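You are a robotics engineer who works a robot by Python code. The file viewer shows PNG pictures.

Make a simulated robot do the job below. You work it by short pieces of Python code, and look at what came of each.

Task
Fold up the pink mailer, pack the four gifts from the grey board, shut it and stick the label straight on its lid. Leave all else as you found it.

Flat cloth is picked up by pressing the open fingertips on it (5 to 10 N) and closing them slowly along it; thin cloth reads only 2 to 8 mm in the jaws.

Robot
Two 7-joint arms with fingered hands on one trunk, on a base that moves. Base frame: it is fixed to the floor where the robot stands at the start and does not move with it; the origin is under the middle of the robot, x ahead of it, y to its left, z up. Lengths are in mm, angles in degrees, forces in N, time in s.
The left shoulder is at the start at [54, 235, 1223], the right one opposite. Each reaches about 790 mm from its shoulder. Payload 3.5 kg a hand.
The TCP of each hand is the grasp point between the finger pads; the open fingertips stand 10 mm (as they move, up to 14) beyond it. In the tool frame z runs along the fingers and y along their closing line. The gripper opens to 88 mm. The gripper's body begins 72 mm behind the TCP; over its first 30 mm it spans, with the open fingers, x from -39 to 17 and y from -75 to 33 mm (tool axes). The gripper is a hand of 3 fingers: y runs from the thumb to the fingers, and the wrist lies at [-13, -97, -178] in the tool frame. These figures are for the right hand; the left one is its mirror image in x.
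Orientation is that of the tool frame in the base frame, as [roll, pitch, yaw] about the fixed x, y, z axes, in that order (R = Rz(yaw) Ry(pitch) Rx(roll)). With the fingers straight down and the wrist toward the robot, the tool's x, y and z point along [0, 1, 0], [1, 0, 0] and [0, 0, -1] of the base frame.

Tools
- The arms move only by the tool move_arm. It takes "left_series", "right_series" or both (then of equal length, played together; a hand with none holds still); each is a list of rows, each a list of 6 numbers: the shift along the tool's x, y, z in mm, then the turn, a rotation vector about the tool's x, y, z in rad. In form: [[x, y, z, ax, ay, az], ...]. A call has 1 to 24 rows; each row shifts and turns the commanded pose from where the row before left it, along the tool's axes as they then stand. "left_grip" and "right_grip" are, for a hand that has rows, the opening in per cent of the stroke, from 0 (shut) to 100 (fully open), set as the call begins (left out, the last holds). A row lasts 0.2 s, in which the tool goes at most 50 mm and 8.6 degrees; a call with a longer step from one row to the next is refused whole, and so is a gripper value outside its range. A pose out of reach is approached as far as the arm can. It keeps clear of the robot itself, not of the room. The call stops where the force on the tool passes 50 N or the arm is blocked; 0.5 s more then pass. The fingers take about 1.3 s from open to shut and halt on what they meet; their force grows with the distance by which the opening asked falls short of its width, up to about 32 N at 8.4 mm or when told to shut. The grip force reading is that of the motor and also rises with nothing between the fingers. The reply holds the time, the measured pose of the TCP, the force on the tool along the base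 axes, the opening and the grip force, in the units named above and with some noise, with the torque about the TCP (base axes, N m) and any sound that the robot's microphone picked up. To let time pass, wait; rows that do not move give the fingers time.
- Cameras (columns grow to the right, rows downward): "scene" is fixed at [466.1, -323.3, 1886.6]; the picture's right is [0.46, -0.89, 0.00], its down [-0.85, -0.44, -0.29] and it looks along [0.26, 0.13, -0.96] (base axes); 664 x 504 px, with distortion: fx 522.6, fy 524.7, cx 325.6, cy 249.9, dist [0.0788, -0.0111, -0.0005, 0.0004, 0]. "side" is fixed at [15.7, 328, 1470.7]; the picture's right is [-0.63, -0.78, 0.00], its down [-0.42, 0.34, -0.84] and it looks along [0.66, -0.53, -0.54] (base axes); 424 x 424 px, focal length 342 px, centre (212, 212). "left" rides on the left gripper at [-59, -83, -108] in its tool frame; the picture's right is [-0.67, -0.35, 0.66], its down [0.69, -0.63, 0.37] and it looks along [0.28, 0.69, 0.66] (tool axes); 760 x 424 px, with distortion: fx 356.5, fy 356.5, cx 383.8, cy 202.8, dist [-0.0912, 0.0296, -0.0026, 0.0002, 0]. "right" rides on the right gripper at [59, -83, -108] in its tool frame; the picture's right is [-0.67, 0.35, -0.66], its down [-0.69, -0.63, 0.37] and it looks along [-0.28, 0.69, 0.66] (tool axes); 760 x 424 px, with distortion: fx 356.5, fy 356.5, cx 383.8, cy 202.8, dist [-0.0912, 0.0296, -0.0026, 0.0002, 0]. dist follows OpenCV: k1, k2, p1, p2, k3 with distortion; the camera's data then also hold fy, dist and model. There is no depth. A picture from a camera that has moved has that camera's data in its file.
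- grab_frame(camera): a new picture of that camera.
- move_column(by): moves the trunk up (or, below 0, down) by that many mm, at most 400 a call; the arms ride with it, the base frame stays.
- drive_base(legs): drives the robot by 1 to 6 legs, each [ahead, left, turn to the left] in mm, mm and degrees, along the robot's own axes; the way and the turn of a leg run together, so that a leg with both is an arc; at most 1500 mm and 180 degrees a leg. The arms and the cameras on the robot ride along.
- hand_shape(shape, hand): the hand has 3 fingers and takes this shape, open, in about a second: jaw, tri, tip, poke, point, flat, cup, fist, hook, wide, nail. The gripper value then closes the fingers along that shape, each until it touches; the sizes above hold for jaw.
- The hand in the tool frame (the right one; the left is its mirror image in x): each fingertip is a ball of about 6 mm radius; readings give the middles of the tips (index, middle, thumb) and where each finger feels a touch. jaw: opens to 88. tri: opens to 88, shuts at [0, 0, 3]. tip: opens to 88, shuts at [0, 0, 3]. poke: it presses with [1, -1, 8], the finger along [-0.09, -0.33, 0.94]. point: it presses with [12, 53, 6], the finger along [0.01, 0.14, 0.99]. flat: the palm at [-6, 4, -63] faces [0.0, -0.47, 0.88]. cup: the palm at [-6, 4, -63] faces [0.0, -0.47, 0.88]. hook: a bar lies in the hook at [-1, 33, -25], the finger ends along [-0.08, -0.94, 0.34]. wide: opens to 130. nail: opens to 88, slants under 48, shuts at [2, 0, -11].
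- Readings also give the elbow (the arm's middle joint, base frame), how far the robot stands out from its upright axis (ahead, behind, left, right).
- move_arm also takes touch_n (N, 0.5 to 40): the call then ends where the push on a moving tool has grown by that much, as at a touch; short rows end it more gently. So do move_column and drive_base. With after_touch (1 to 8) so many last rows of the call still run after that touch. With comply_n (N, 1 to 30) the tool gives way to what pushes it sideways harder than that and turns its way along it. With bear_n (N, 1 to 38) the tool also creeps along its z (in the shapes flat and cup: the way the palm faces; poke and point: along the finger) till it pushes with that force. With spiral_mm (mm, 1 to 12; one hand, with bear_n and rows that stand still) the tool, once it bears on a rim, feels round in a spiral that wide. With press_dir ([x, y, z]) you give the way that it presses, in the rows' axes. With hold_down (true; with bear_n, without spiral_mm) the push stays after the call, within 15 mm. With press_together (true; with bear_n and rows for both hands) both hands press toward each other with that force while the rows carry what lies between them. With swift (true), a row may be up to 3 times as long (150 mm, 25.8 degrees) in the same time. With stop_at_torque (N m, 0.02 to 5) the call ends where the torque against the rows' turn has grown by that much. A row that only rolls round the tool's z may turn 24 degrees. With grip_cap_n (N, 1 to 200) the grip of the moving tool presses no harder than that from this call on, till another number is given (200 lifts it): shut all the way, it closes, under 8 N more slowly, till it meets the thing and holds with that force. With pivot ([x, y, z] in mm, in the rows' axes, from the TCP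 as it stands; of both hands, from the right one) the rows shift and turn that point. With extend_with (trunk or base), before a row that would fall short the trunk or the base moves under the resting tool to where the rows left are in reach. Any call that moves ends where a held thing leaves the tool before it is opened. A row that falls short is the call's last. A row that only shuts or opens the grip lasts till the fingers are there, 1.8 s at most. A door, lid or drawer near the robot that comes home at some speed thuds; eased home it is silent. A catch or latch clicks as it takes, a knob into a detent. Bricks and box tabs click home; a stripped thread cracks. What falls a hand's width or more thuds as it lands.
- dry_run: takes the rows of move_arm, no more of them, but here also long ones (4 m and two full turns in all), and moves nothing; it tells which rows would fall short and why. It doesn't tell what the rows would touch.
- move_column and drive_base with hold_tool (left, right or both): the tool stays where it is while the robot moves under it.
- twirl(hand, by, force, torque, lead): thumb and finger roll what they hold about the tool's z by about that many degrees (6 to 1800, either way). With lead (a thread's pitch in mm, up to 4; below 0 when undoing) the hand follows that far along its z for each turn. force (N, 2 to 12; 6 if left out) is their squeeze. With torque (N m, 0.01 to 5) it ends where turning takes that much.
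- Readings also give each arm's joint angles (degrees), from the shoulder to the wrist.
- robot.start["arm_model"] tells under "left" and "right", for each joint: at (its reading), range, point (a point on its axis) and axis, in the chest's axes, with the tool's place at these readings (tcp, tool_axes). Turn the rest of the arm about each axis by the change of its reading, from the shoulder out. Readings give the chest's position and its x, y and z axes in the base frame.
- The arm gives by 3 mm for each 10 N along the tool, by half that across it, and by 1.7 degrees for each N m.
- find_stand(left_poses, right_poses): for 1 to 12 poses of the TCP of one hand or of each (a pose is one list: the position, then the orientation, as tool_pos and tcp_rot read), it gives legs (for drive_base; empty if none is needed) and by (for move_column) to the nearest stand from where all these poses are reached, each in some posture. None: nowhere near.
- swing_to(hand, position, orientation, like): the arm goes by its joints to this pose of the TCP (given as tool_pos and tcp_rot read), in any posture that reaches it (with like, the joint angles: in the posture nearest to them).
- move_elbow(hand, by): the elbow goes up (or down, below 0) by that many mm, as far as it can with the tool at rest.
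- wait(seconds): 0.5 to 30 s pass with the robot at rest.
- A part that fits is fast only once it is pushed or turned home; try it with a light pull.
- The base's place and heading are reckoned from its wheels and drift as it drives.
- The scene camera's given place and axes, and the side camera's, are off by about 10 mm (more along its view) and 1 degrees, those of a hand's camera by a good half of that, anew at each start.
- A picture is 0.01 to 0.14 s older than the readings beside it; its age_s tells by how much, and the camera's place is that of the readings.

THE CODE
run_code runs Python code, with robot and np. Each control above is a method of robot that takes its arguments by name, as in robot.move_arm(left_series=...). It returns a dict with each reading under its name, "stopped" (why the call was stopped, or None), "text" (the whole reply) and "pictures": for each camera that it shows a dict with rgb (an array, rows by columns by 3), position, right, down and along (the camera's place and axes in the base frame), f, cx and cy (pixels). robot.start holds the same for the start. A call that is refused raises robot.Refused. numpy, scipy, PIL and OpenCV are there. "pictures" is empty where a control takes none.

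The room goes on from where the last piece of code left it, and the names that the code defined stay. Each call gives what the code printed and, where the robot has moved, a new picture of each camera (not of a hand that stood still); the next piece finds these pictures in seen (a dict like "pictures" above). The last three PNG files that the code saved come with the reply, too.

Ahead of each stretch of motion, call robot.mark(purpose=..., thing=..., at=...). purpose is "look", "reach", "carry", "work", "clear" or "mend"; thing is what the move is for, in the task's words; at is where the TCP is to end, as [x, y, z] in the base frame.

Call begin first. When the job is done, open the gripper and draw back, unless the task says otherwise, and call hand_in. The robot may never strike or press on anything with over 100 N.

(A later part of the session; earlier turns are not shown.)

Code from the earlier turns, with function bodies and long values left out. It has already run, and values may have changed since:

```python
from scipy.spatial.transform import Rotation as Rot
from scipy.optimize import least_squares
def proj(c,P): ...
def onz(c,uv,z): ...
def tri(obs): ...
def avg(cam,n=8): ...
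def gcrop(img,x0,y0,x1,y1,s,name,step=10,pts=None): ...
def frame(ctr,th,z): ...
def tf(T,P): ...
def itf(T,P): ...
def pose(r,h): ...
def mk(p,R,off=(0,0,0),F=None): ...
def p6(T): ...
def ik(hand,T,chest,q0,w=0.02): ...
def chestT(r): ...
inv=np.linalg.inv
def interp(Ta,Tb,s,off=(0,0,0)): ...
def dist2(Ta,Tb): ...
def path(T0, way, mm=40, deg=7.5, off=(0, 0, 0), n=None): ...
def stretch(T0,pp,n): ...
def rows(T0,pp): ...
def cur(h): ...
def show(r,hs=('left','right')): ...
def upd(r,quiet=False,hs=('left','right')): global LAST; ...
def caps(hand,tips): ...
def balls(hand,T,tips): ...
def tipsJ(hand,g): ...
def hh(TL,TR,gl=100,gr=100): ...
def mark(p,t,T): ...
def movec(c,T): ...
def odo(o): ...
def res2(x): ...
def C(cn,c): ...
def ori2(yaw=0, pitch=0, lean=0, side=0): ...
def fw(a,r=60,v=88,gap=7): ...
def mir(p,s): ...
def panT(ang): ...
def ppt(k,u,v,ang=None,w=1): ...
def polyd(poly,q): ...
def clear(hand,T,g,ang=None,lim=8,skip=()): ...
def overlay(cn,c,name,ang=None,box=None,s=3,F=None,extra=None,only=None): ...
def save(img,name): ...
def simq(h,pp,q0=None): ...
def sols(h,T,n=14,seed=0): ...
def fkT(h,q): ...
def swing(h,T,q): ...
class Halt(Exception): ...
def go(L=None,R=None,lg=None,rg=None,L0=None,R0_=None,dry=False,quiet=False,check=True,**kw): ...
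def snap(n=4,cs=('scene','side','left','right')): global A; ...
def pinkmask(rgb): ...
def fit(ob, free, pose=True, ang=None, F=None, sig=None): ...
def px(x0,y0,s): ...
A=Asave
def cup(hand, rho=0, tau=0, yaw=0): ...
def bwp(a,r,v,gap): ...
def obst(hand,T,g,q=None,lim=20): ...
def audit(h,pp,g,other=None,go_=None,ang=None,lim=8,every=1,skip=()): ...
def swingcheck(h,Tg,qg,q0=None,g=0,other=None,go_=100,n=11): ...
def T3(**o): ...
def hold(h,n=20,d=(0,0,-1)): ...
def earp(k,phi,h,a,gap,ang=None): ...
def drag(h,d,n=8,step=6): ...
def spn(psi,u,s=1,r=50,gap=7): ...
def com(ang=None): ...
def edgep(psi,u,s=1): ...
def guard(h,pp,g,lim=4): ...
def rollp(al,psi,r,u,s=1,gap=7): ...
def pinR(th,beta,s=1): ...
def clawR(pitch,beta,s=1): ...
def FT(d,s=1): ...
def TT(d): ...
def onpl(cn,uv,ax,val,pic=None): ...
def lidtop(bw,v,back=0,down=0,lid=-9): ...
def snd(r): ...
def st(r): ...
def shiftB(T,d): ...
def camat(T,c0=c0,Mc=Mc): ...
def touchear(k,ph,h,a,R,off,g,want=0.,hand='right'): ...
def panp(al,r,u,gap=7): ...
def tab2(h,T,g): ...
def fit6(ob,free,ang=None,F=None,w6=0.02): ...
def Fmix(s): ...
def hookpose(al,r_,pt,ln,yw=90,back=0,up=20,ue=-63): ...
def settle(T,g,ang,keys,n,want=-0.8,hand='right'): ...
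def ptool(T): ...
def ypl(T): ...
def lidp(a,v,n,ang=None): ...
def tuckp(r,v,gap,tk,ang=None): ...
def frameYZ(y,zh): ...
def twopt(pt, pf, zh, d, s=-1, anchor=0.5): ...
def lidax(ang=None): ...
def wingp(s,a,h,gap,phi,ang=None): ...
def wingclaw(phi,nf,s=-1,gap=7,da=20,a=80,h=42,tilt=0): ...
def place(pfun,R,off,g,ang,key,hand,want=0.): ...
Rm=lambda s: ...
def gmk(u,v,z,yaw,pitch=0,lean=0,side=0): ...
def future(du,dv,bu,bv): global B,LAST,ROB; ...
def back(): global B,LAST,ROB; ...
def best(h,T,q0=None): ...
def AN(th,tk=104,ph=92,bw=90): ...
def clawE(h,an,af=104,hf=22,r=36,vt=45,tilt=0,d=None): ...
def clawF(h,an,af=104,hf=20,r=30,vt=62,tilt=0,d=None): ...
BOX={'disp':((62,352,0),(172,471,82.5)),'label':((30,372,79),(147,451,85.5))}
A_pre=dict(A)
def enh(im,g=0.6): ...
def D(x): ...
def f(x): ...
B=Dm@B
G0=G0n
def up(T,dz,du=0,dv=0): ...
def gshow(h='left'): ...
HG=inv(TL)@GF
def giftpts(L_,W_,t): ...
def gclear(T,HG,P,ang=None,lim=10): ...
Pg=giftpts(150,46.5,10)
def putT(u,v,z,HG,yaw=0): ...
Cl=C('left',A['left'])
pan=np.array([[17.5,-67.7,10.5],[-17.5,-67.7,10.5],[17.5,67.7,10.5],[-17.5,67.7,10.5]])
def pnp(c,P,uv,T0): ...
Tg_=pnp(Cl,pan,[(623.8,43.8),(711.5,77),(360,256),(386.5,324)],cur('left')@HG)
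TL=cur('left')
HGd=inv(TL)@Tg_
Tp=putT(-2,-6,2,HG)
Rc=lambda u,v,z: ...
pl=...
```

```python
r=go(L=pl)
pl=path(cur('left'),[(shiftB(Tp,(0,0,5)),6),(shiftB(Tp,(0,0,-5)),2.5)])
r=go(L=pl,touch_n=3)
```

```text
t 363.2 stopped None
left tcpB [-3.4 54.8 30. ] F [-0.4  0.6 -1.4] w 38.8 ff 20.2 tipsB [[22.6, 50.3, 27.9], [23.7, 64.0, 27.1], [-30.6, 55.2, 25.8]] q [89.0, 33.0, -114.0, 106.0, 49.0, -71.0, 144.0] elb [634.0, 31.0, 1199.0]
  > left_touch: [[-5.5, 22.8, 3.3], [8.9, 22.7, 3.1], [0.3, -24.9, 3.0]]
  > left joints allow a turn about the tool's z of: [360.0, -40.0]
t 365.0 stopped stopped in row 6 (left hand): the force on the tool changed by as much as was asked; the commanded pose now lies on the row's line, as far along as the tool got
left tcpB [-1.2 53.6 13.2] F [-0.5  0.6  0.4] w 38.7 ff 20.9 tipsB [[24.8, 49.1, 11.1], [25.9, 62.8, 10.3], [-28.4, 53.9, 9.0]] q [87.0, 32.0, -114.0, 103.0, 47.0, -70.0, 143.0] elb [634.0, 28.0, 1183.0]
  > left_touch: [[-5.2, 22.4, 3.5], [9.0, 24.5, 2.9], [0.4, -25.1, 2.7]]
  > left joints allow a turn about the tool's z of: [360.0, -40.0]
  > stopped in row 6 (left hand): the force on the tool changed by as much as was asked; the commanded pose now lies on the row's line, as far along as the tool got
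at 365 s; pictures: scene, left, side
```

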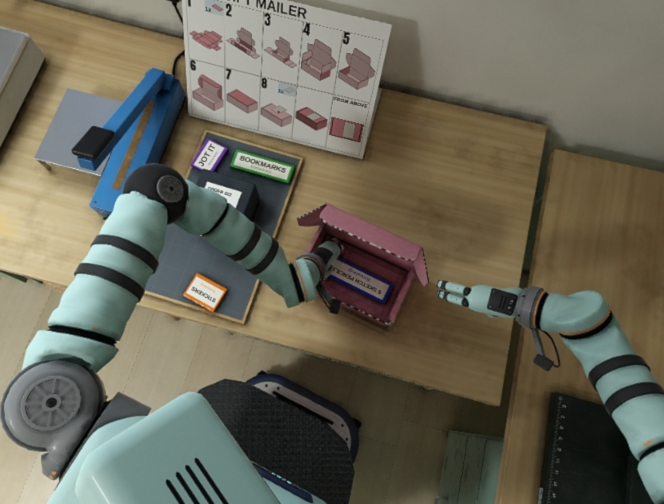

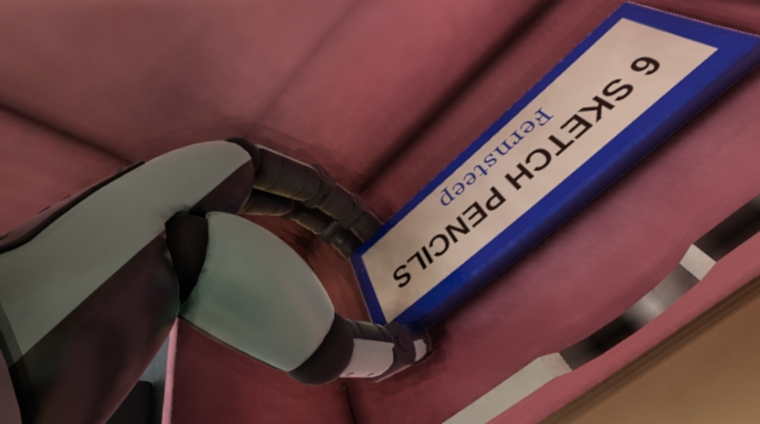

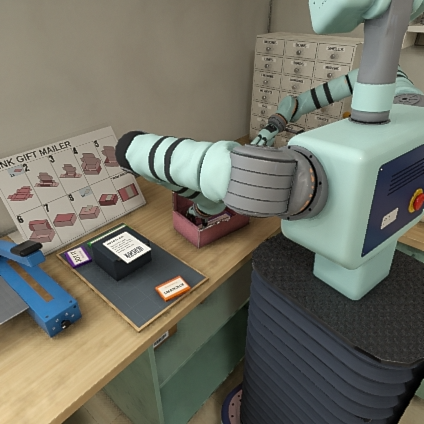

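```python
cs=C('scene',A_pre['scene'])
bk=np.array([itf(G0,np.ravel(onz(cs,p,817))) for p in [(237.7,151.9),(290.7,166.3),(286.1,178.7),(232.7,163.7)]]); print(np.round(bk,1))
bo=np.array([itf(G0,np.ravel(onz(cs,p,817))) for p in [(236,148.3),(294.5,164.5),(288.5,181.3),(229.3,165.5)]]); print(np.round(bo,1))
ub=bk[:,0].mean(); vb=bk[:,1].mean(); yb=-np.degrees(np.arctan2((bk[0,0]+bk[3,0]-bk[1,0]-bk[2,0]),(bk[0,1]+bk[3,1]-bk[1,1]-bk[2,1]))); print(ub,vb,yb)
Gb=gmk(ub+0.5,vb-4,818.7,yb,pitch=0.8,side=1)
TL=cur('left')
def at(T,u,v,z,F=None): T=T.copy(); T[:3,3]=tf(B if F is None else F,[u,v,z]); return T
pl=[TL,shiftB(TL,(0,0,2))]+path(shiftB(TL,(0,0,2)),[(shiftB(TL,(0,0,18)),16),(at(TL,-10,55,75),45),(at(TL,-30,70,108),45),(at(TL,-58,135,118),48),(at(interp(TL,Gb,0.3),-40,205,120),48),(at(interp(TL,Gb,0.7),40,265,122),48),(up(Gb,92,-12,-4),48),(up(Gb,55,0,0),40),(up(Gb,14),25)],48,8)
print(len(pl)); audit('left',pl,70,lim=14)
```

```text
[[257.9 429.3  16.5]
 [259.  304.1  16.5]
 [227.2 304.8  16.5]
 [227.  430.4  16.5]]
[[265.3 435.9  16.5]
 [265.7 297.2  16.5]
 [222.7 297.7  16.5]
 [220.6 436.2  16.5]]
242.79739006900036 367.1329203247408 0.2882398982775927
17
0 [-1, 54, 13] [('floor', 'thD', 0.7), ('bw', 'midP', 11.9), ('table', 'thD', 2.7)] []  [86, 31, -114, 102, 47, -70, 143] 0.0 [-115, 288, 380]
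1 [-1, 54, 15] [('floor', 'thD', 2.7), ('bw', 'midP', 11.9), ('table', 'thD', 4.7)] []  [87, 31, -114, 102, 48, -70, 143] 0.0 [-115, 289, 382]
2 [-1, 54, 31] [('bw', 'midP', 11.6), ('lid', 'midP', 12.8)] []  [89, 33, -114, 104, 50, -71, 143] 0.0 [-114, 291, 394]
3 [-10, 55, 75] [] []  [94, 36, -113, 112, 55, -74, 143] 0.0 [-115, 300, 429]
4 [-30, 70, 108] [] []  [98, 42, -113, 121, 58, -77, 145] 0.0 [-123, 319, 458]
5 [-44, 102, 113] [] []  [98, 48, -115, 127, 54, -77, 146] 0.0 [-135, 350, 464]
6 [-58, 135, 118] [] []  [98, 55, -117, 132, 50, -77, 145] 0.0 [-152, 382, 471]
7 [-49, 170, 119] [] []  [98, 61, -119, 132, 47, -72, 140] 0.0 [-171, 408, 477]
8 [-40, 205, 120] [] []  [98, 67, -121, 131, 45, -67, 136] 0.0 [-191, 431, 483]
9 [-13, 225, 121] [] []  [99, 68, -121, 125, 46, -61, 130] 0.0 [-196, 435, 487]
10 [13, 245, 121] [] []  [100, 68, -122, 119, 48, -55, 125] 0.0 [-198, 436, 490]
11 [40, 265, 122] [] []  [100, 68, -123, 113, 50, -49, 119] 0.0 [-196, 434, 491]
12 [83, 276, 116] [] []  [100, 63, -124, 102, 55, -43, 113] 0.0 [-179, 416, 485]
13 [126, 286, 110] [] []  [99, 58, -125, 89, 62, -37, 104] 0.0 [-161, 394, 476]
14 [137, 292, 73] [] []  [93, 54, -124, 82, 59, -33, 104] 0.0 [-151, 386, 446]
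15 [137, 292, 53] [] []  [90, 52, -123, 79, 57, -33, 106] 0.0 [-148, 383, 429]
16 [137, 292, 32] [] []  [87, 50, -122, 76, 54, -32, 107] 0.0 [-146, 379, 412]
at 365 s; pictures: none, as the robot has not moved
```

```python
guard('left',pl,68)
mark('reach','gift: bookmarks',Gb)
r=go(L=pl,lg=66,quiet=True); gshow()
snap(3); Cl=C('left',A['left'])
gcrop(A['left']['rgb'],200,60,700,424,3,'a.png',pts=proj(Cl,tf(G0,np.r_[bk,bo])))
```

```text
G0 tcp [244.3 366.1  32.7] tips [[279.0, 361.4, 30.4], [279.8, 374.1, 28.8], [208.2, 366.1, 29.1]] F [-0.4  0.3 -0.4] w 59.7 ff 0.1 [] None
at 370 s; pictures: scene, left, side, a.png
```

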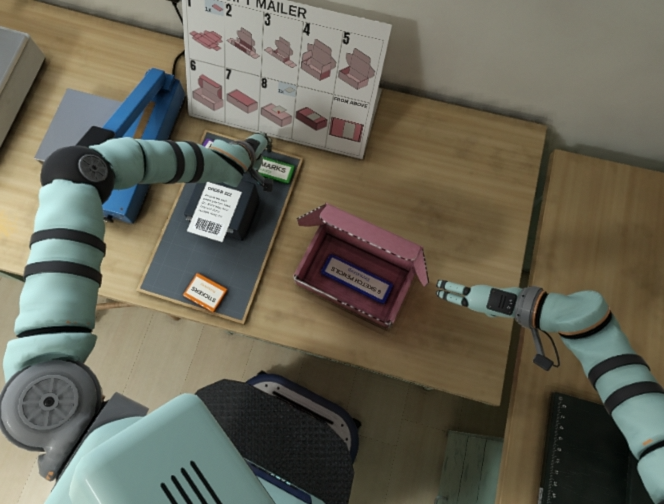

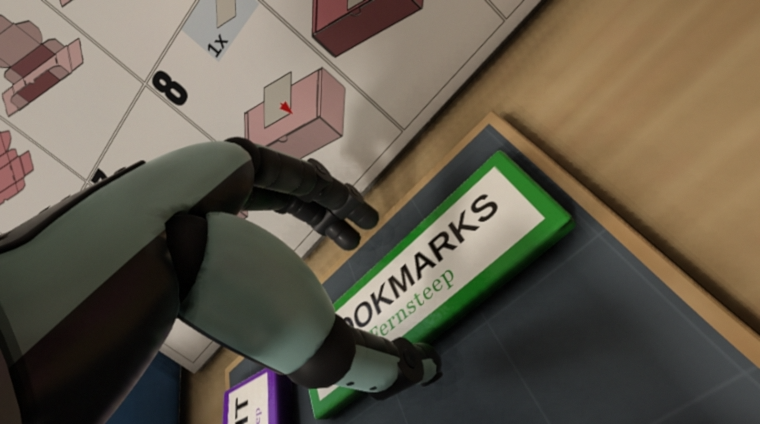

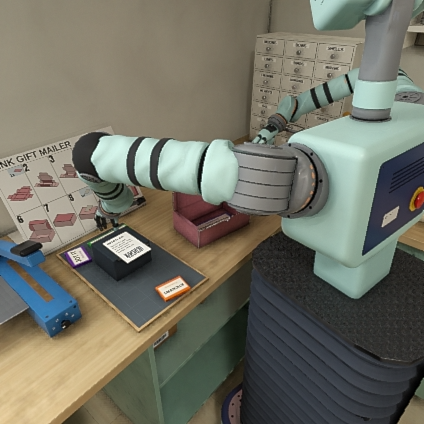

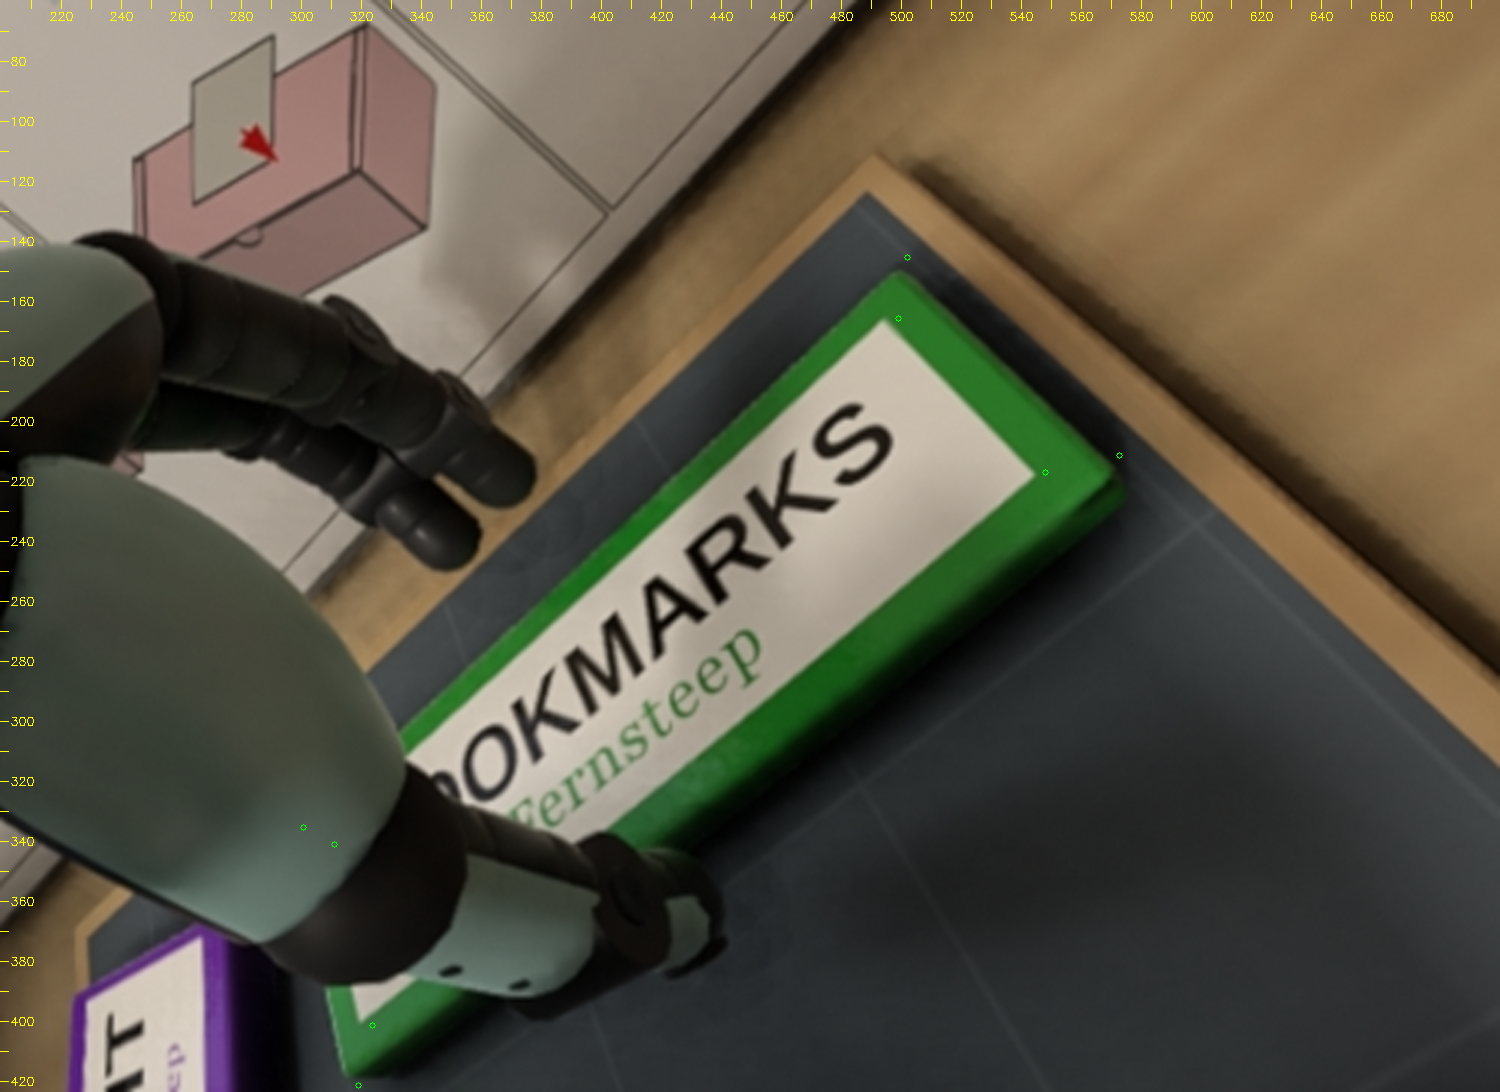

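```python
print([np.round(itf(G0,np.ravel(onz(Cl,p,817.5))),1).tolist() for p in [(494,166),(544.5,218),(319,400),(266.5,372),(227,394),(269,366.5),(223.5,391)]])
A_bok=dict(A)
Gb2=up(at(cur('left'),243.8,366.5,18.5,G0),0)
pl=path(cur('left'),[(up(Gb2,4),6),(up(Gb2,-4),2.5)])
r=go(L=pl,touch_n=2.5,quiet=True); gshow()
z=itf(G0,cur('left')[:3,3])[2]
if z<20.5:
    r=robot.move_arm(left_series=[[0]*6],left_grip=0,grip_cap_n=16); upd(r,True); gshow()
```

```text
[[260.2, 305.6, 17.0], [227.5, 305.8, 17.0], [228.7, 432.5, 17.0], [262.1, 468.1, 17.0], [270.2, 509.6, 17.0], [263.8, 465.2, 17.0], [274.0, 513.4, 17.0]]
G0 tcp [243.8 365.9  18.4] tips [[278.4, 361.2, 16.1], [279.2, 373.9, 14.5], [207.6, 365.9, 14.8]] F [-0.1 -0.3 -0.9] w 59.3 ff 0.0 [] stopped in row 6 (left hand): the force on the tool changed by as much as was asked; the commanded pose now lies on the row's line, as far along as the tool got
G0 tcp [243.9 363.6  18.2] tips [[269.7, 358.3, 15.6], [272.2, 372.2, 13.6], [214.3, 363.7, 14.6]] F [2.  0.4 1.6] w 43.6 ff 0.0 ['left_touch: [[-5.3, 21.0, 3.6], [10.3, 26.5, 10.8], [-0.3, -23.8, 2.4]]'] None
at 372 s; pictures: scene, left, side
```

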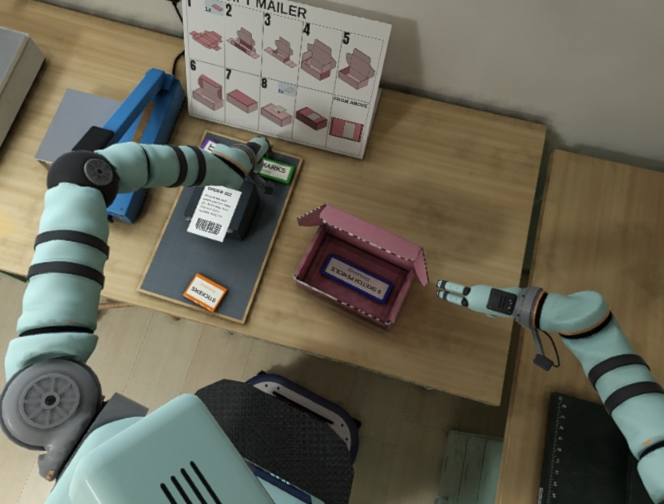

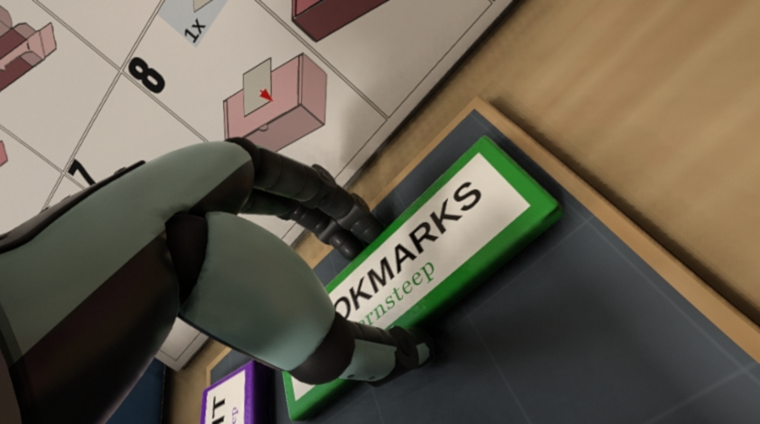

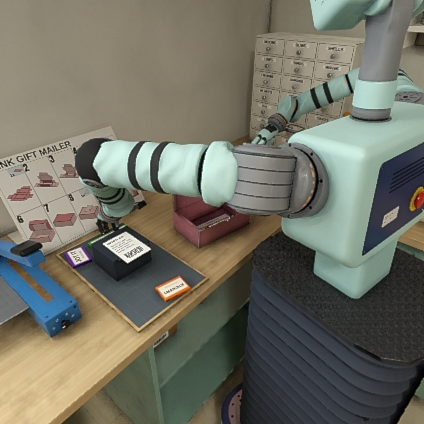

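```python
print(r['text'])
TL=cur('left')
r=go(L=[up(TL,0.9),up(TL,0.9),up(TL,0.9)],lg=0,quiet=True,grip_cap_n=18); gshow()
```

```text
t: 372.4
left_tool_pos: [887.9, 31.5, 818.7]
left_tcp_rot: [179.1, 1.0, 100.1]
left_contact_force: [1.9, 0.7, 1.6]
left_mean force: [0.89, -0.13, 0.94]
left_moment: [0.04, -0.06, -0.01]
left_gripper_width: 43.6
left_finger_force: 0.0
left_shape: jaw
left_fingertips: [[-5.3, 25.8, 3.1], [8.7, 28.2, 4.9], [0.1, -29.7, 3.1]]
left_touch: [[-5.3, 21.0, 3.6], [10.3, 26.5, 10.8], [-0.3, -23.8, 2.4]]
left_joint angles: [82.5, 49.9, -117.9, 73.9, 52.2, -31.9, 105.0]
left_elbow: [601.5, 119.8, 1196.4]
right_tool_pos: [752.2, -449.2, 1002.4]
right_tcp_rot: [158.0, 13.7, -170.6]
right_contact_force: [-0.5, -0.9, 0.8]
right_mean force: [-0.12, 0.08, 0.26]
right_moment: [-0.01, -0.01, 0.02]
right_gripper_width: 52.0
right_finger_force: 0.0
right_shape: jaw
right_fingertips: [[4.9, 31.7, 3.5], [-9.0, 31.0, 2.4], [0.1, -32.9, 2.8]]
right_joint angles: [87.5, 74.2, -103.1, 95.6, -21.5, 55.7, 45.8]
right_elbow: [533.7, -732.8, 1268.5]
left joints allow a turn about the tool's z of: [70.0, -80.0]
trunk travel left (down, up): [-286.0, 168.0]
robot x, y, heading: [286.0, -269.1, 0.5]
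stands out: [658.0, 264.0, 460.0, 542.0]
chest position: [282.7, -268.2, 1210.6]
chest axes: [[0.9968, 0.0084, -0.0796], [-0.0084, 1.0, 0.0004], [0.0796, 0.0003, 0.9968]]
G0 tcp [243.9 364.   18.7] tips [[267.9, 358.9, 16.3], [267.5, 372.2, 15.4], [216.1, 364.1, 16.7]] F [-0.5 -0.4 -0.6] w 37.4 ff 18.1 ['left_touch: [[-4.8, 20.4, 2.0], [8.9, 21.6, 3.2], [0.0, -24.4, 1.8]]'] None
at 373 s; pictures: scene, left, side
```

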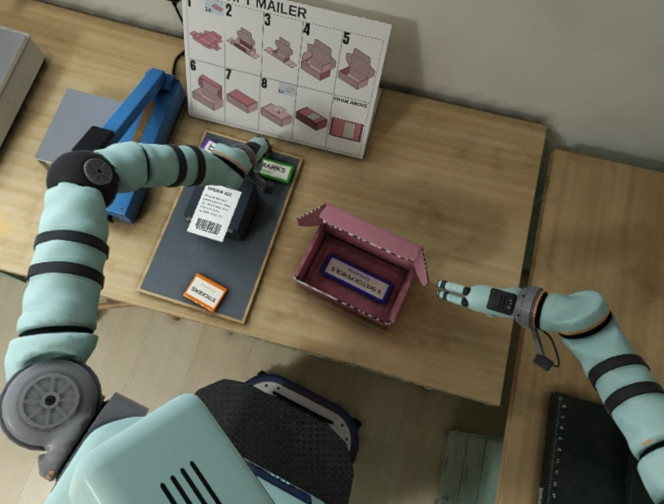

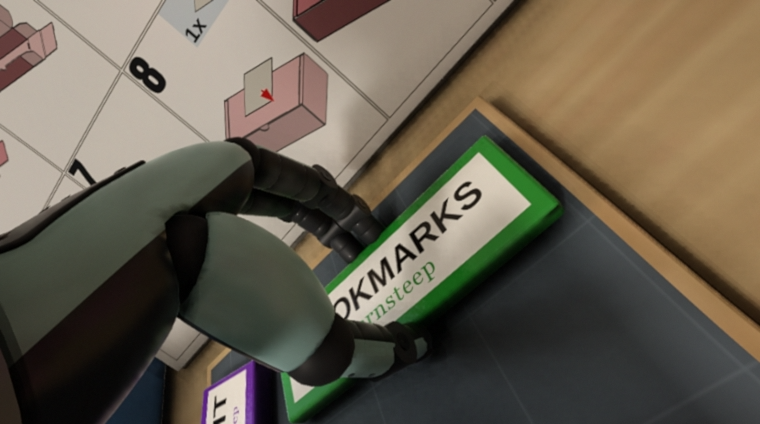

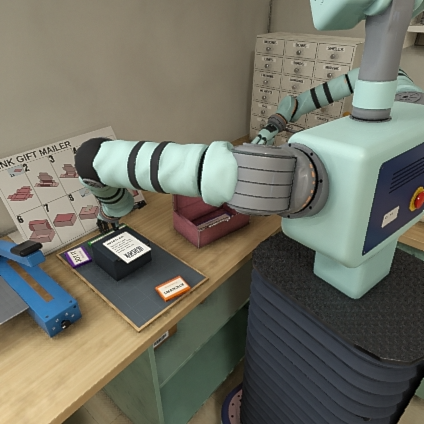

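```python
snap(4)
TL=cur('left'); GF=G0@frame((242.5,367),0,7.0); HG=inv(TL)@GF; Pg=giftpts(140,43,10)
cs=C('scene',A['scene'])
gcrop(A['scene']['rgb'],280,190,440,340,6,'a.png',pts=proj(cs,tf(B,np.array([[-2+a*17.5,-6+b*67.7,12.5] for a in(-1,1) for b in(-1,1)]))))
Tp=putT(-2,-6,12.3,HG)
pl=path(TL,[(up(TL,8),8),(up(TL,45,0,-2),40),(up(TL,88,-8,-10),45),(at(interp(TL,Tp,0.15),85,268,122),48),(at(interp(TL,Tp,0.6),-30,205,122),48),(at(Tp,-58,135,122),48),(at(Tp,-42,55,120),48),(at(Tp,-24,2,108),40),(at(Tp,-10,-8,80),32),(shiftB(Tp,(0,0,9)),26)],48,8)
print(len(pl))
for i,(T,q) in enumerate(zip(pl,simq('left',pl))): print(i,np.round(itf(B,T[:3,3])),clear('left',T,50,lim=14),obst('left',T,50,q[0],14),gclear(T,HG,Pg,lim=18),hh(T,cur('right'),50,60)[0],q[0])
```

```text
18
0 [137. 293.  27.] [] [] [] 351 [84, 50, -118, 74, 54, -32, 104]
1 [138. 291.  64.] [] [] [] 344 [89, 53, -120, 80, 59, -34, 102]
2 [131. 282. 107.] [] [] [] 333 [95, 57, -120, 87, 63, -38, 101]
3 [108. 275. 114.] [] [] [] 324 [96, 60, -120, 94, 60, -42, 106]
4 [ 85. 268. 122.] [] [] [] 317 [97, 63, -119, 101, 57, -46, 110]
5 [ 47. 247. 122.] [] [] [] 300 [97, 65, -118, 111, 53, -53, 118]
6 [  8. 226. 122.] [] [] [] 288 [97, 66, -118, 120, 51, -60, 125]
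7 [-30. 205. 122.] [] [] [] 279 [96, 66, -117, 128, 49, -68, 132]
8 [-44. 170. 122.] [] [] [] 255 [96, 60, -116, 130, 51, -74, 137]
9 [-58. 135. 122.] [] [] [] 233 [96, 54, -114, 131, 54, -79, 142]
10 [-50.  95. 121.] [] [] [] 194 [97, 46, -112, 126, 59, -81, 144]
11 [-42.  55. 120.] [] [] [] 156 [98, 39, -110, 121, 64, -82, 145]
12 [-33.  28. 114.] [] [] [] 130 [98, 34, -108, 115, 66, -82, 144]
13 [-24.   2. 108.] [] [] [] 105 [98, 29, -107, 109, 67, -82, 143]
14 [-17.  -3.  94.] [] [] [] 99 [96, 27, -108, 106, 66, -80, 142]
15 [-10.  -8.  80.] [] [] [] 94 [94, 25, -108, 102, 65, -79, 141]
16 [-5. -8. 57.] [] [] [] 95 [92, 23, -109, 99, 62, -77, 140]
17 [-1. -9. 33.] [] [] [] 101 [89, 22, -110, 95, 59, -75, 139]
at 373 s; pictures: a.png
```

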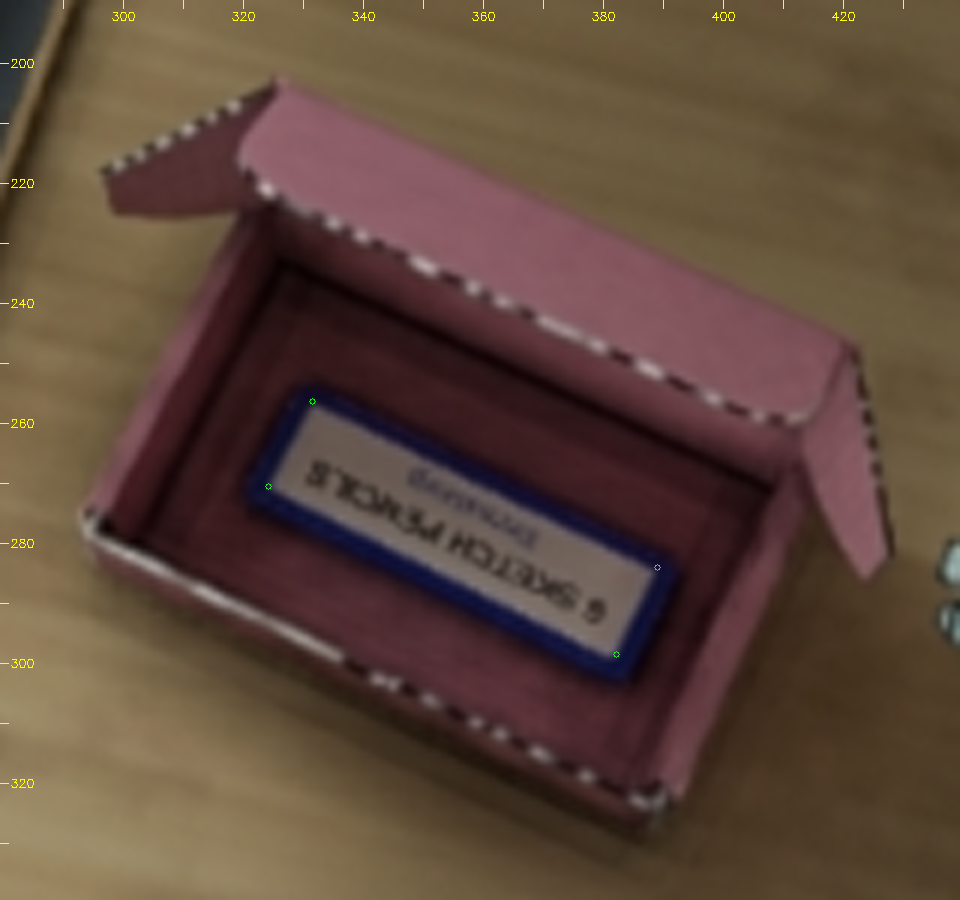

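```python
guard('left',pl,50)
mark('carry','gift: bookmarks',Tp)
r=go(L=pl)
pl=path(cur('left'),[(shiftB(Tp,(0,0,3)),6),(shiftB(Tp,(0,0,-5)),2.5)])
r=go(L=pl,touch_n=3)
```

```text
t 377.5 stopped None
left tcpB [-2.  -9.2 33.8] F [-0.3  0.1 -0.1] w 36.7 ff 18.5 tipsB [[22.0, -14.3, 31.3], [21.6, -1.0, 30.4], [-30.2, -8.7, 31.2]] q [89.0, 22.0, -109.0, 96.0, 59.0, -76.0, 139.0] elb [638.0, -24.0, 1184.0]
  > left_touch: [[-5.2, 20.3, 2.9], [8.8, 21.4, 2.6], [0.9, -24.0, 2.0]]
  > left joints allow a turn about the tool's z of: [160.0, -60.0]
t 379.1 stopped stopped in row 6 (left hand): the force on the tool changed by as much as was asked; the commanded pose now lies on the row's line, as far along as the tool got
left tcpB [ 1.3 -9.1 25. ] F [ 0.5 -0.3  0.3] w 36.3 ff 18.7 tipsB [[25.4, -14.2, 22.6], [25.2, 1.4, 22.6], [-26.9, -8.6, 22.2]] q [88.0, 21.0, -110.0, 94.0, 58.0, -75.0, 139.0] elb [637.0, -28.0, 1179.0]
  > left_touch: [[-5.7, 21.7, 3.4], [9.4, 20.6, 2.6], [0.7, -24.1, 0.8]]
  > left joints allow a turn about the tool's z of: [150.0, -40.0]
  > stopped in row 6 (left hand): the force on the tool changed by as much as was asked; the commanded pose now lies on the row's line, as far along as the tool got
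at 379 s; pictures: scene, left, side
```

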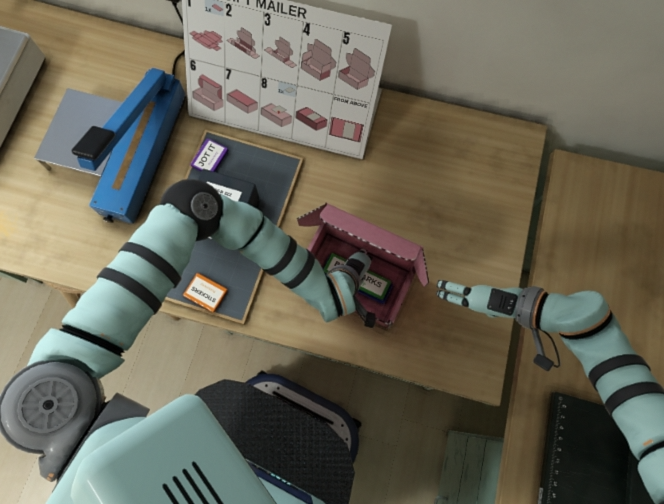

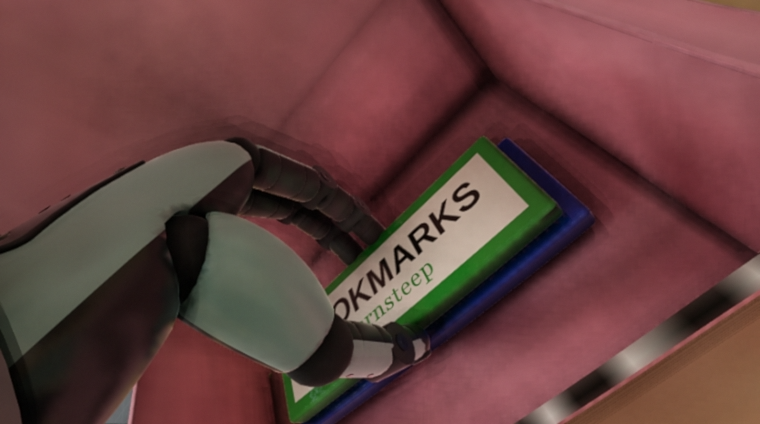

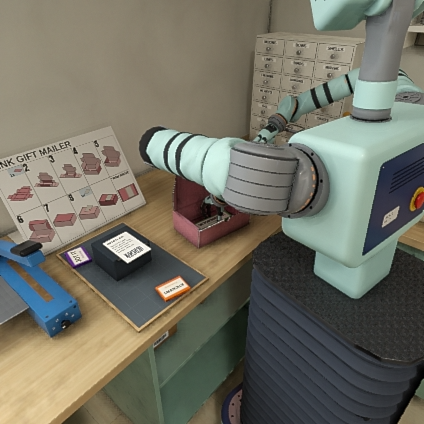

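```python
cs=C('scene',A['scene'])
print('card foot',[np.round(itf(G0,np.ravel(onz(cs,p,801)))).tolist() for p in [(190,117),(364,159)]])
Clb=C('left',A_bok['left'])
for nm,a,b in [('BR',(223.5,147.9),(266.5,372)),('BL',(208.5,140.1),(227,394))]:
    p,e=tri([(cs,np.array(a)),(Clb,np.array(b))]); print(nm,np.round(itf(G0,p),1),e)
jp=np.array([itf(G0,np.ravel(onz(cs,p,819.5))) for p in [(208.5,140.1),(223.5,147.9),(193.7,164.1)]]); print(np.round(jp,1))
cj=(jp[1]+jp[2])/2; yj=np.degrees(np.arctan2(*(jp[0]-jp[2])[[1,0]])); print(cj,yj)
BOX['card']=((335,150,0),(420,600,300))
Gj=gmk(cj[0]+1,cj[1]+1,819,yj+90,pitch=0.8,side=0)
TL=cur('left')
pl=[TL,shiftB(TL,(0,0,2))]+path(shiftB(TL,(0,0,2)),[(shiftB(TL,(0,0,16)),14),(at(TL,-8,-5,78),45),(at(TL,-30,25,110),45),(at(TL,-58,125,120),49),(at(interp(TL,Gj,0.2),-40,210,126),49),(at(interp(TL,Gj,0.6),40,320,128),49),(up(Gj,100,-25,-15),49),(up(Gj,60,-2,0),45),(up(Gj,15),25)],49,8.5)
print(len(pl)); audit('left',pl,80,lim=12); go(L=pl,dry=True)
```

```text
card foot [[317.0, 569.0, 1.0], [332.0, 152.0, 1.0]]
BR [256.4 460.8  22.3] [array([ 0.3, -0.4]), array([0.3, 2.2])]
BL [264.  499.3  23. ] [array([ 0.2, -0.3]), array([0.2, 1.2])]
[[265.2 500.9  19. ]
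 [256.8 462.2  19. ]
 [199.5 511.9  19. ]]
[228.15580616 487.04176107  19.        ] -9.49241284816974
26
0 [1, -9, 25] [('bw', 'midP', 7.4), ('lid', 'midP', 11.7)] []  [88, 21, -110, 93, 58, -75, 139] 0.0 [-112, 232, 377]
1 [1, -9, 27] [('bw', 'midP', 7.3), ('lid', 'midP', 10.5)] []  [88, 21, -110, 94, 58, -75, 139] 0.0 [-111, 233, 379]
2 [1, -9, 41] [('bw', 'midP', 7.4), ('lid', 'midP', 6.7)] []  [90, 22, -109, 96, 60, -75, 139] 0.0 [-110, 235, 390]
3 [-8, -5, 78] [] []  [94, 26, -108, 103, 64, -79, 141] 0.0 [-108, 245, 420]
4 [-19, 10, 94] [] []  [96, 29, -108, 109, 65, -81, 143] 0.0 [-109, 260, 435]
5 [-30, 25, 110] [] []  [98, 33, -109, 114, 66, -82, 144] 0.0 [-112, 275, 450]
6 [-39, 58, 113] [] []  [97, 39, -110, 120, 62, -82, 145] 0.0 [-119, 306, 456]
7 [-49, 92, 117] [] []  [97, 45, -112, 126, 59, -82, 145] 0.0 [-130, 338, 462]
8 [-58, 125, 120] [] []  [97, 52, -114, 131, 55, -80, 144] 0.0 [-145, 370, 468]
9 [-52, 153, 122] [] []  [97, 56, -115, 131, 56, -81, 146] 0.0 [-155, 386, 472]
10 [-46, 182, 124] [] []  [97, 59, -116, 131, 58, -82, 148] 0.0 [-166, 401, 476]
11 [-40, 210, 126] [] []  [97, 63, -117, 130, 60, -82, 149] 0.0 [-177, 415, 481]
12 [-24, 232, 126] [] []  [97, 64, -117, 126, 64, -82, 151] 0.0 [-180, 418, 483]
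13 [-8, 254, 127] [] []  [97, 64, -117, 122, 68, -82, 152] 0.0 [-182, 420, 484]
14 [8, 276, 127] [] []  [97, 64, -117, 117, 72, -83, 153] 0.0 [-183, 420, 485]
15 [24, 298, 128] [] []  [97, 64, -117, 112, 77, -83, 153] 0.0 [-181, 419, 484]
16 [40, 320, 128] [] []  [97, 63, -117, 106, 82, -83, 153] 0.0 [-179, 416, 482]
17 [48, 335, 126] [] []  [97, 62, -117, 101, 87, -85, 156] 0.0 [-174, 411, 480]
18 [56, 349, 124] [] []  [96, 60, -117, 96, 92, -86, 158] 0.0 [-169, 406, 476]
19 [64, 364, 122] [] []  [96, 59, -117, 90, 97, -88, 159] 0.0 [-164, 400, 471]
20 [72, 379, 120] [] []  [95, 57, -117, 83, 102, -90, 160] 0.0 [-159, 393, 464]
21 [79, 394, 119] [] []  [93, 55, -117, 76, 107, -92, 161] 0.0 [-153, 386, 455]
22 [89, 403, 99] [] []  [90, 52, -116, 69, 106, -89, 158] 0.0 [-148, 380, 436]
23 [99, 412, 79] [] []  [87, 49, -116, 62, 105, -86, 154] 0.0 [-143, 372, 416]
24 [100, 413, 56] [] []  [84, 47, -115, 59, 104, -84, 152] 0.0 [-141, 365, 398]
25 [101, 413, 34] [] []  [81, 44, -115, 54, 103, -82, 151] 0.0 [-139, 357, 379]
Traceback (most recent call last):
  File "code247", line 12, in <module>
    print(len(pl)); audit('left',pl,80,lim=12); go(L=pl,dry=True)
                                                ~~^^^^^^^^^^^^^^^
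  File "code24", line 9, in go
    r=robot.dry_run(**a)
Refused: the rows must be a list of 1 to 24 entries
at 379 s; pictures: none, as the robot has not moved
```

```python
Gj=gmk(228.5,487.5,819,yj+90,pitch=0.8,side=0)
pl=[TL]+path(TL,[(shiftB(TL,(-1,0,3)),5),(shiftB(TL,(-2,0,17)),15),(at(TL,-10,-3,78),45),(at(interp(TL,Gj,0.03),-32,28,110),49),(at(interp(TL,Gj,0.12),-58,120,120),49),(at(interp(TL,Gj,0.3),-40,210,126),49),(at(interp(TL,Gj,0.65),40,320,128),49),(up(Gj,100,-25,-15),49),(up(Gj,58,-2,0),49.5),(up(Gj,18),22)],49,8.5)
print(len(pl)); print([ (i,c) for i,T in enumerate(pl) for c in clear('left',T,78,lim=8)+obst('left',T,78,None,15)])
guard('left',pl,78)
mark('reach','gift: jot it notebook',Gj)
r=go(L=pl,lg=78,quiet=True); gshow()
snap(3); Cl=C('left',A['left'])
JF=G0@frame((227.3,486.3),yj,22)
gcrop(A['left']['rgb'],200,60,700,424,3,'a.png',pts=proj(Cl,tf(JF,np.array([[a*33.3,b*19.8,0] for a in(-1,1) for b in(-1,1)]))))
```

```text
22
[(0, ('bw', 'midP', 7.6))]
G0 tcp [228.4 488.7  35.3] tips [[240.0, 527.6, 32.3], [226.3, 531.0, 31.7], [221.5, 447.9, 32.2]] F [-0.1  0.1 -1.1] w 68.8 ff 0.0 [] None
at 385 s; pictures: scene, left, side, a.png
```

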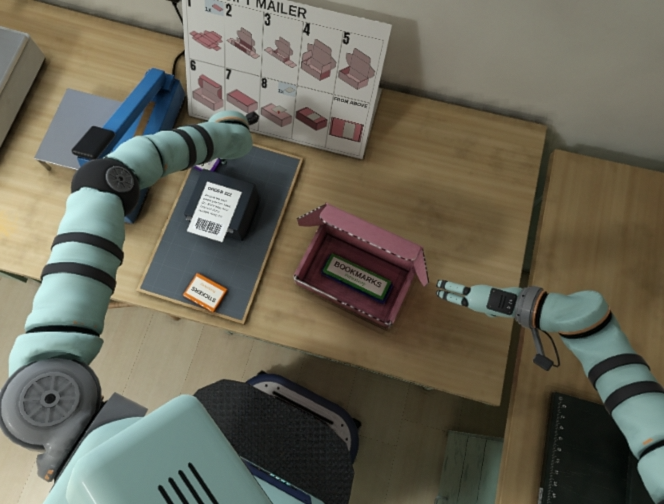

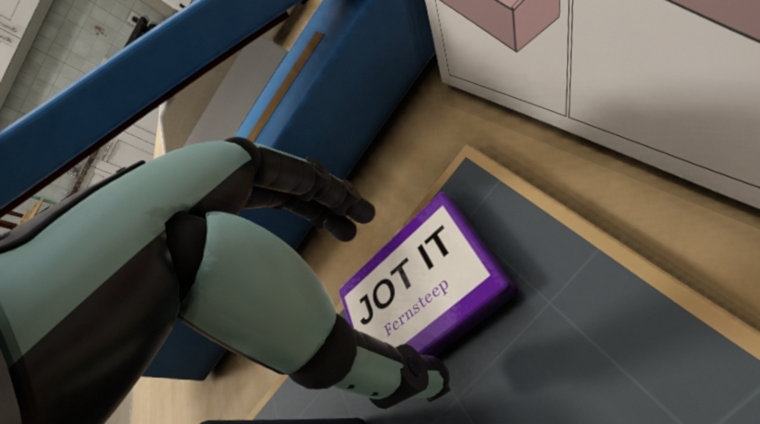

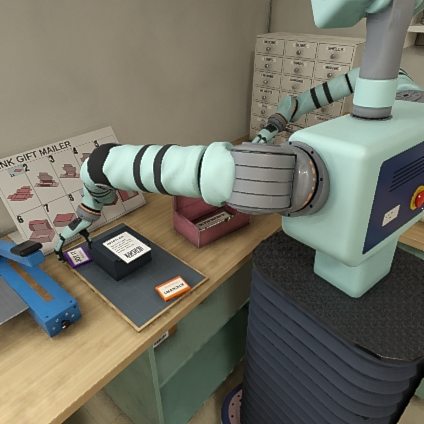

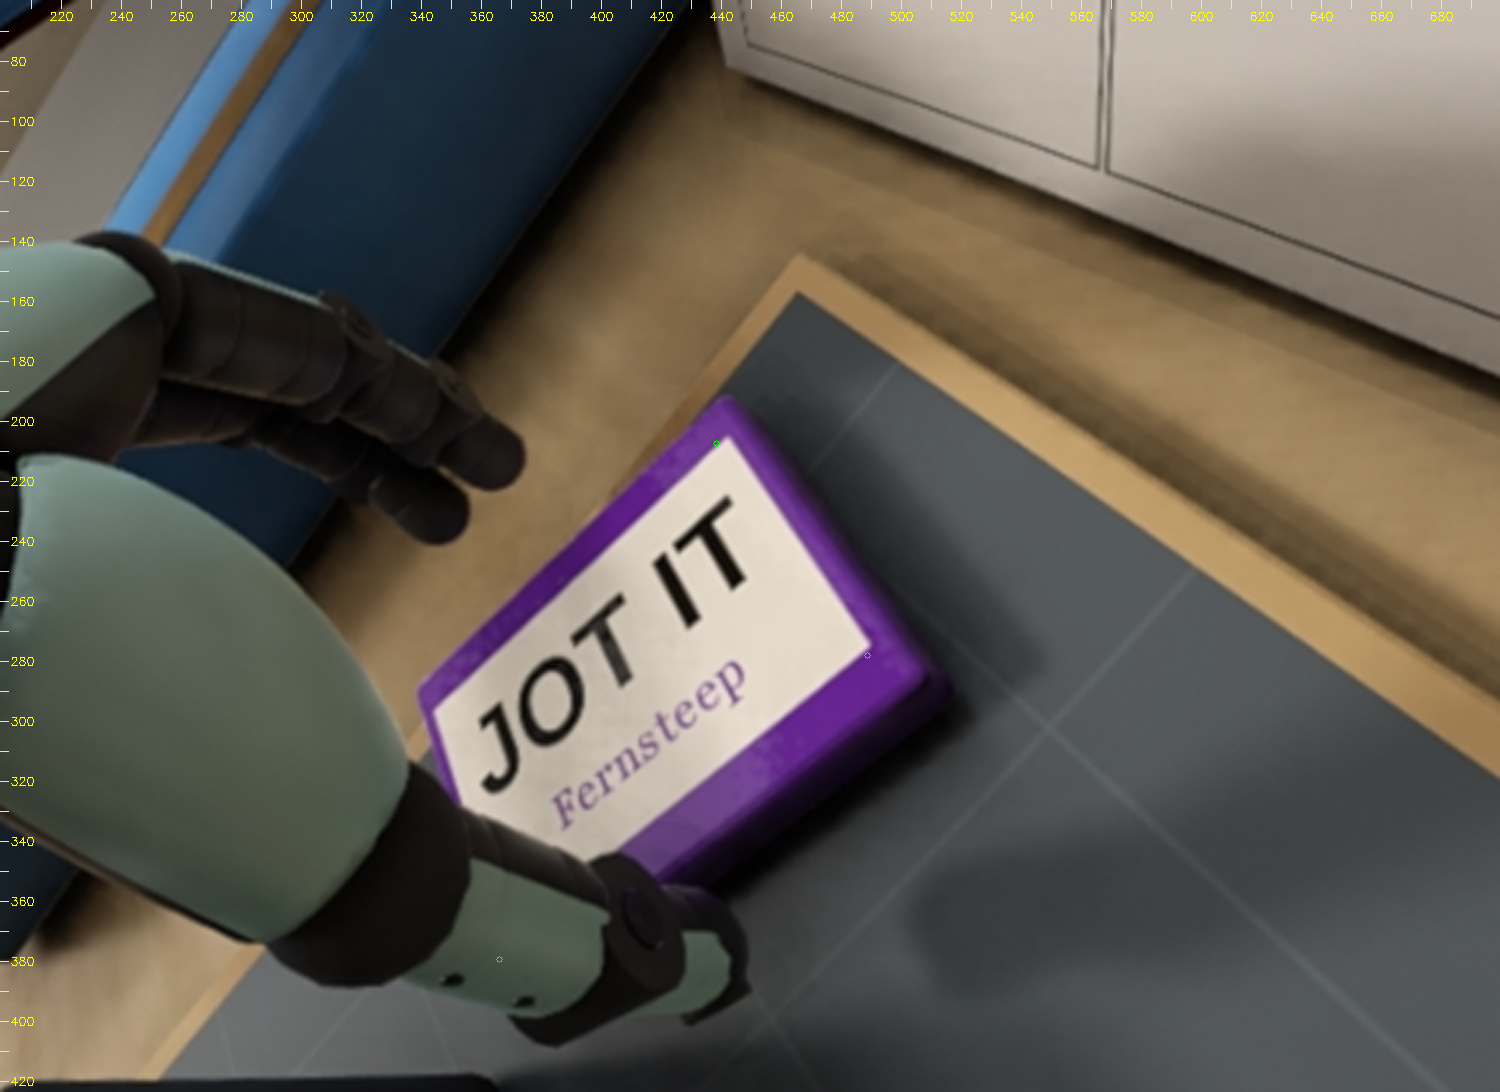

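```python
for z in (819,822):
    jp=np.array([itf(G0,np.ravel(onz(Cl,p,z))) for p in [(442.5,204.5),(489,274.5),(343.5,296.5)]]); print(np.round(jp,1).tolist(),(jp[1]+jp[2])/2,np.linalg.norm(jp[0]-jp[1]),np.linalg.norm(jp[0]-jp[2]))
Gj2=at(cur('left'),229.3,488.5,19.6,G0)
pl=path(cur('left'),[(up(Gj2,4),6),(Gj2,4)])
r=go(L=pl,touch_n=2.5,quiet=True); gshow()
if itf(G0,cur('left')[:3,3])[2]<21.5:
    r=robot.move_arm(left_series=[[0]*6],left_grip=0,grip_cap_n=18); upd(r,True); gshow()
```

```text
[[265.2, 502.6, 18.5], [257.3, 464.0, 18.5], [198.4, 515.6, 18.5]] [227.86426222 489.79472567  18.5       ] 39.36685878145742 68.02548141931244
[[265.5, 500.0, 21.5], [257.8, 462.4, 21.5], [200.4, 512.6, 21.5]] [229.09115612 487.48799005  21.5       ] 38.36617692398726 66.29631462244208
G0 tcp [232.3 487.7  19.4] tips [[243.9, 526.6, 16.5], [230.2, 530.0, 15.9], [225.4, 446.9, 16.3]] F [ 0.4 -1.  -0.1] w 68.8 ff 0.0 [] None
G0 tcp [232.3 487.5  19.4] tips [[241.7, 515.3, 17.0], [227.7, 518.0, 17.0], [227.4, 455.1, 16.5]] F [ 0.1 -0.9 -0.5] w 50.3 ff 18.0 ['left_touch: [[-5.0, 25.6, 3.5], [9.1, 26.3, 3.1], [-0.2, -28.8, 3.0]]'] None
at 387 s; pictures: scene, left, side
```

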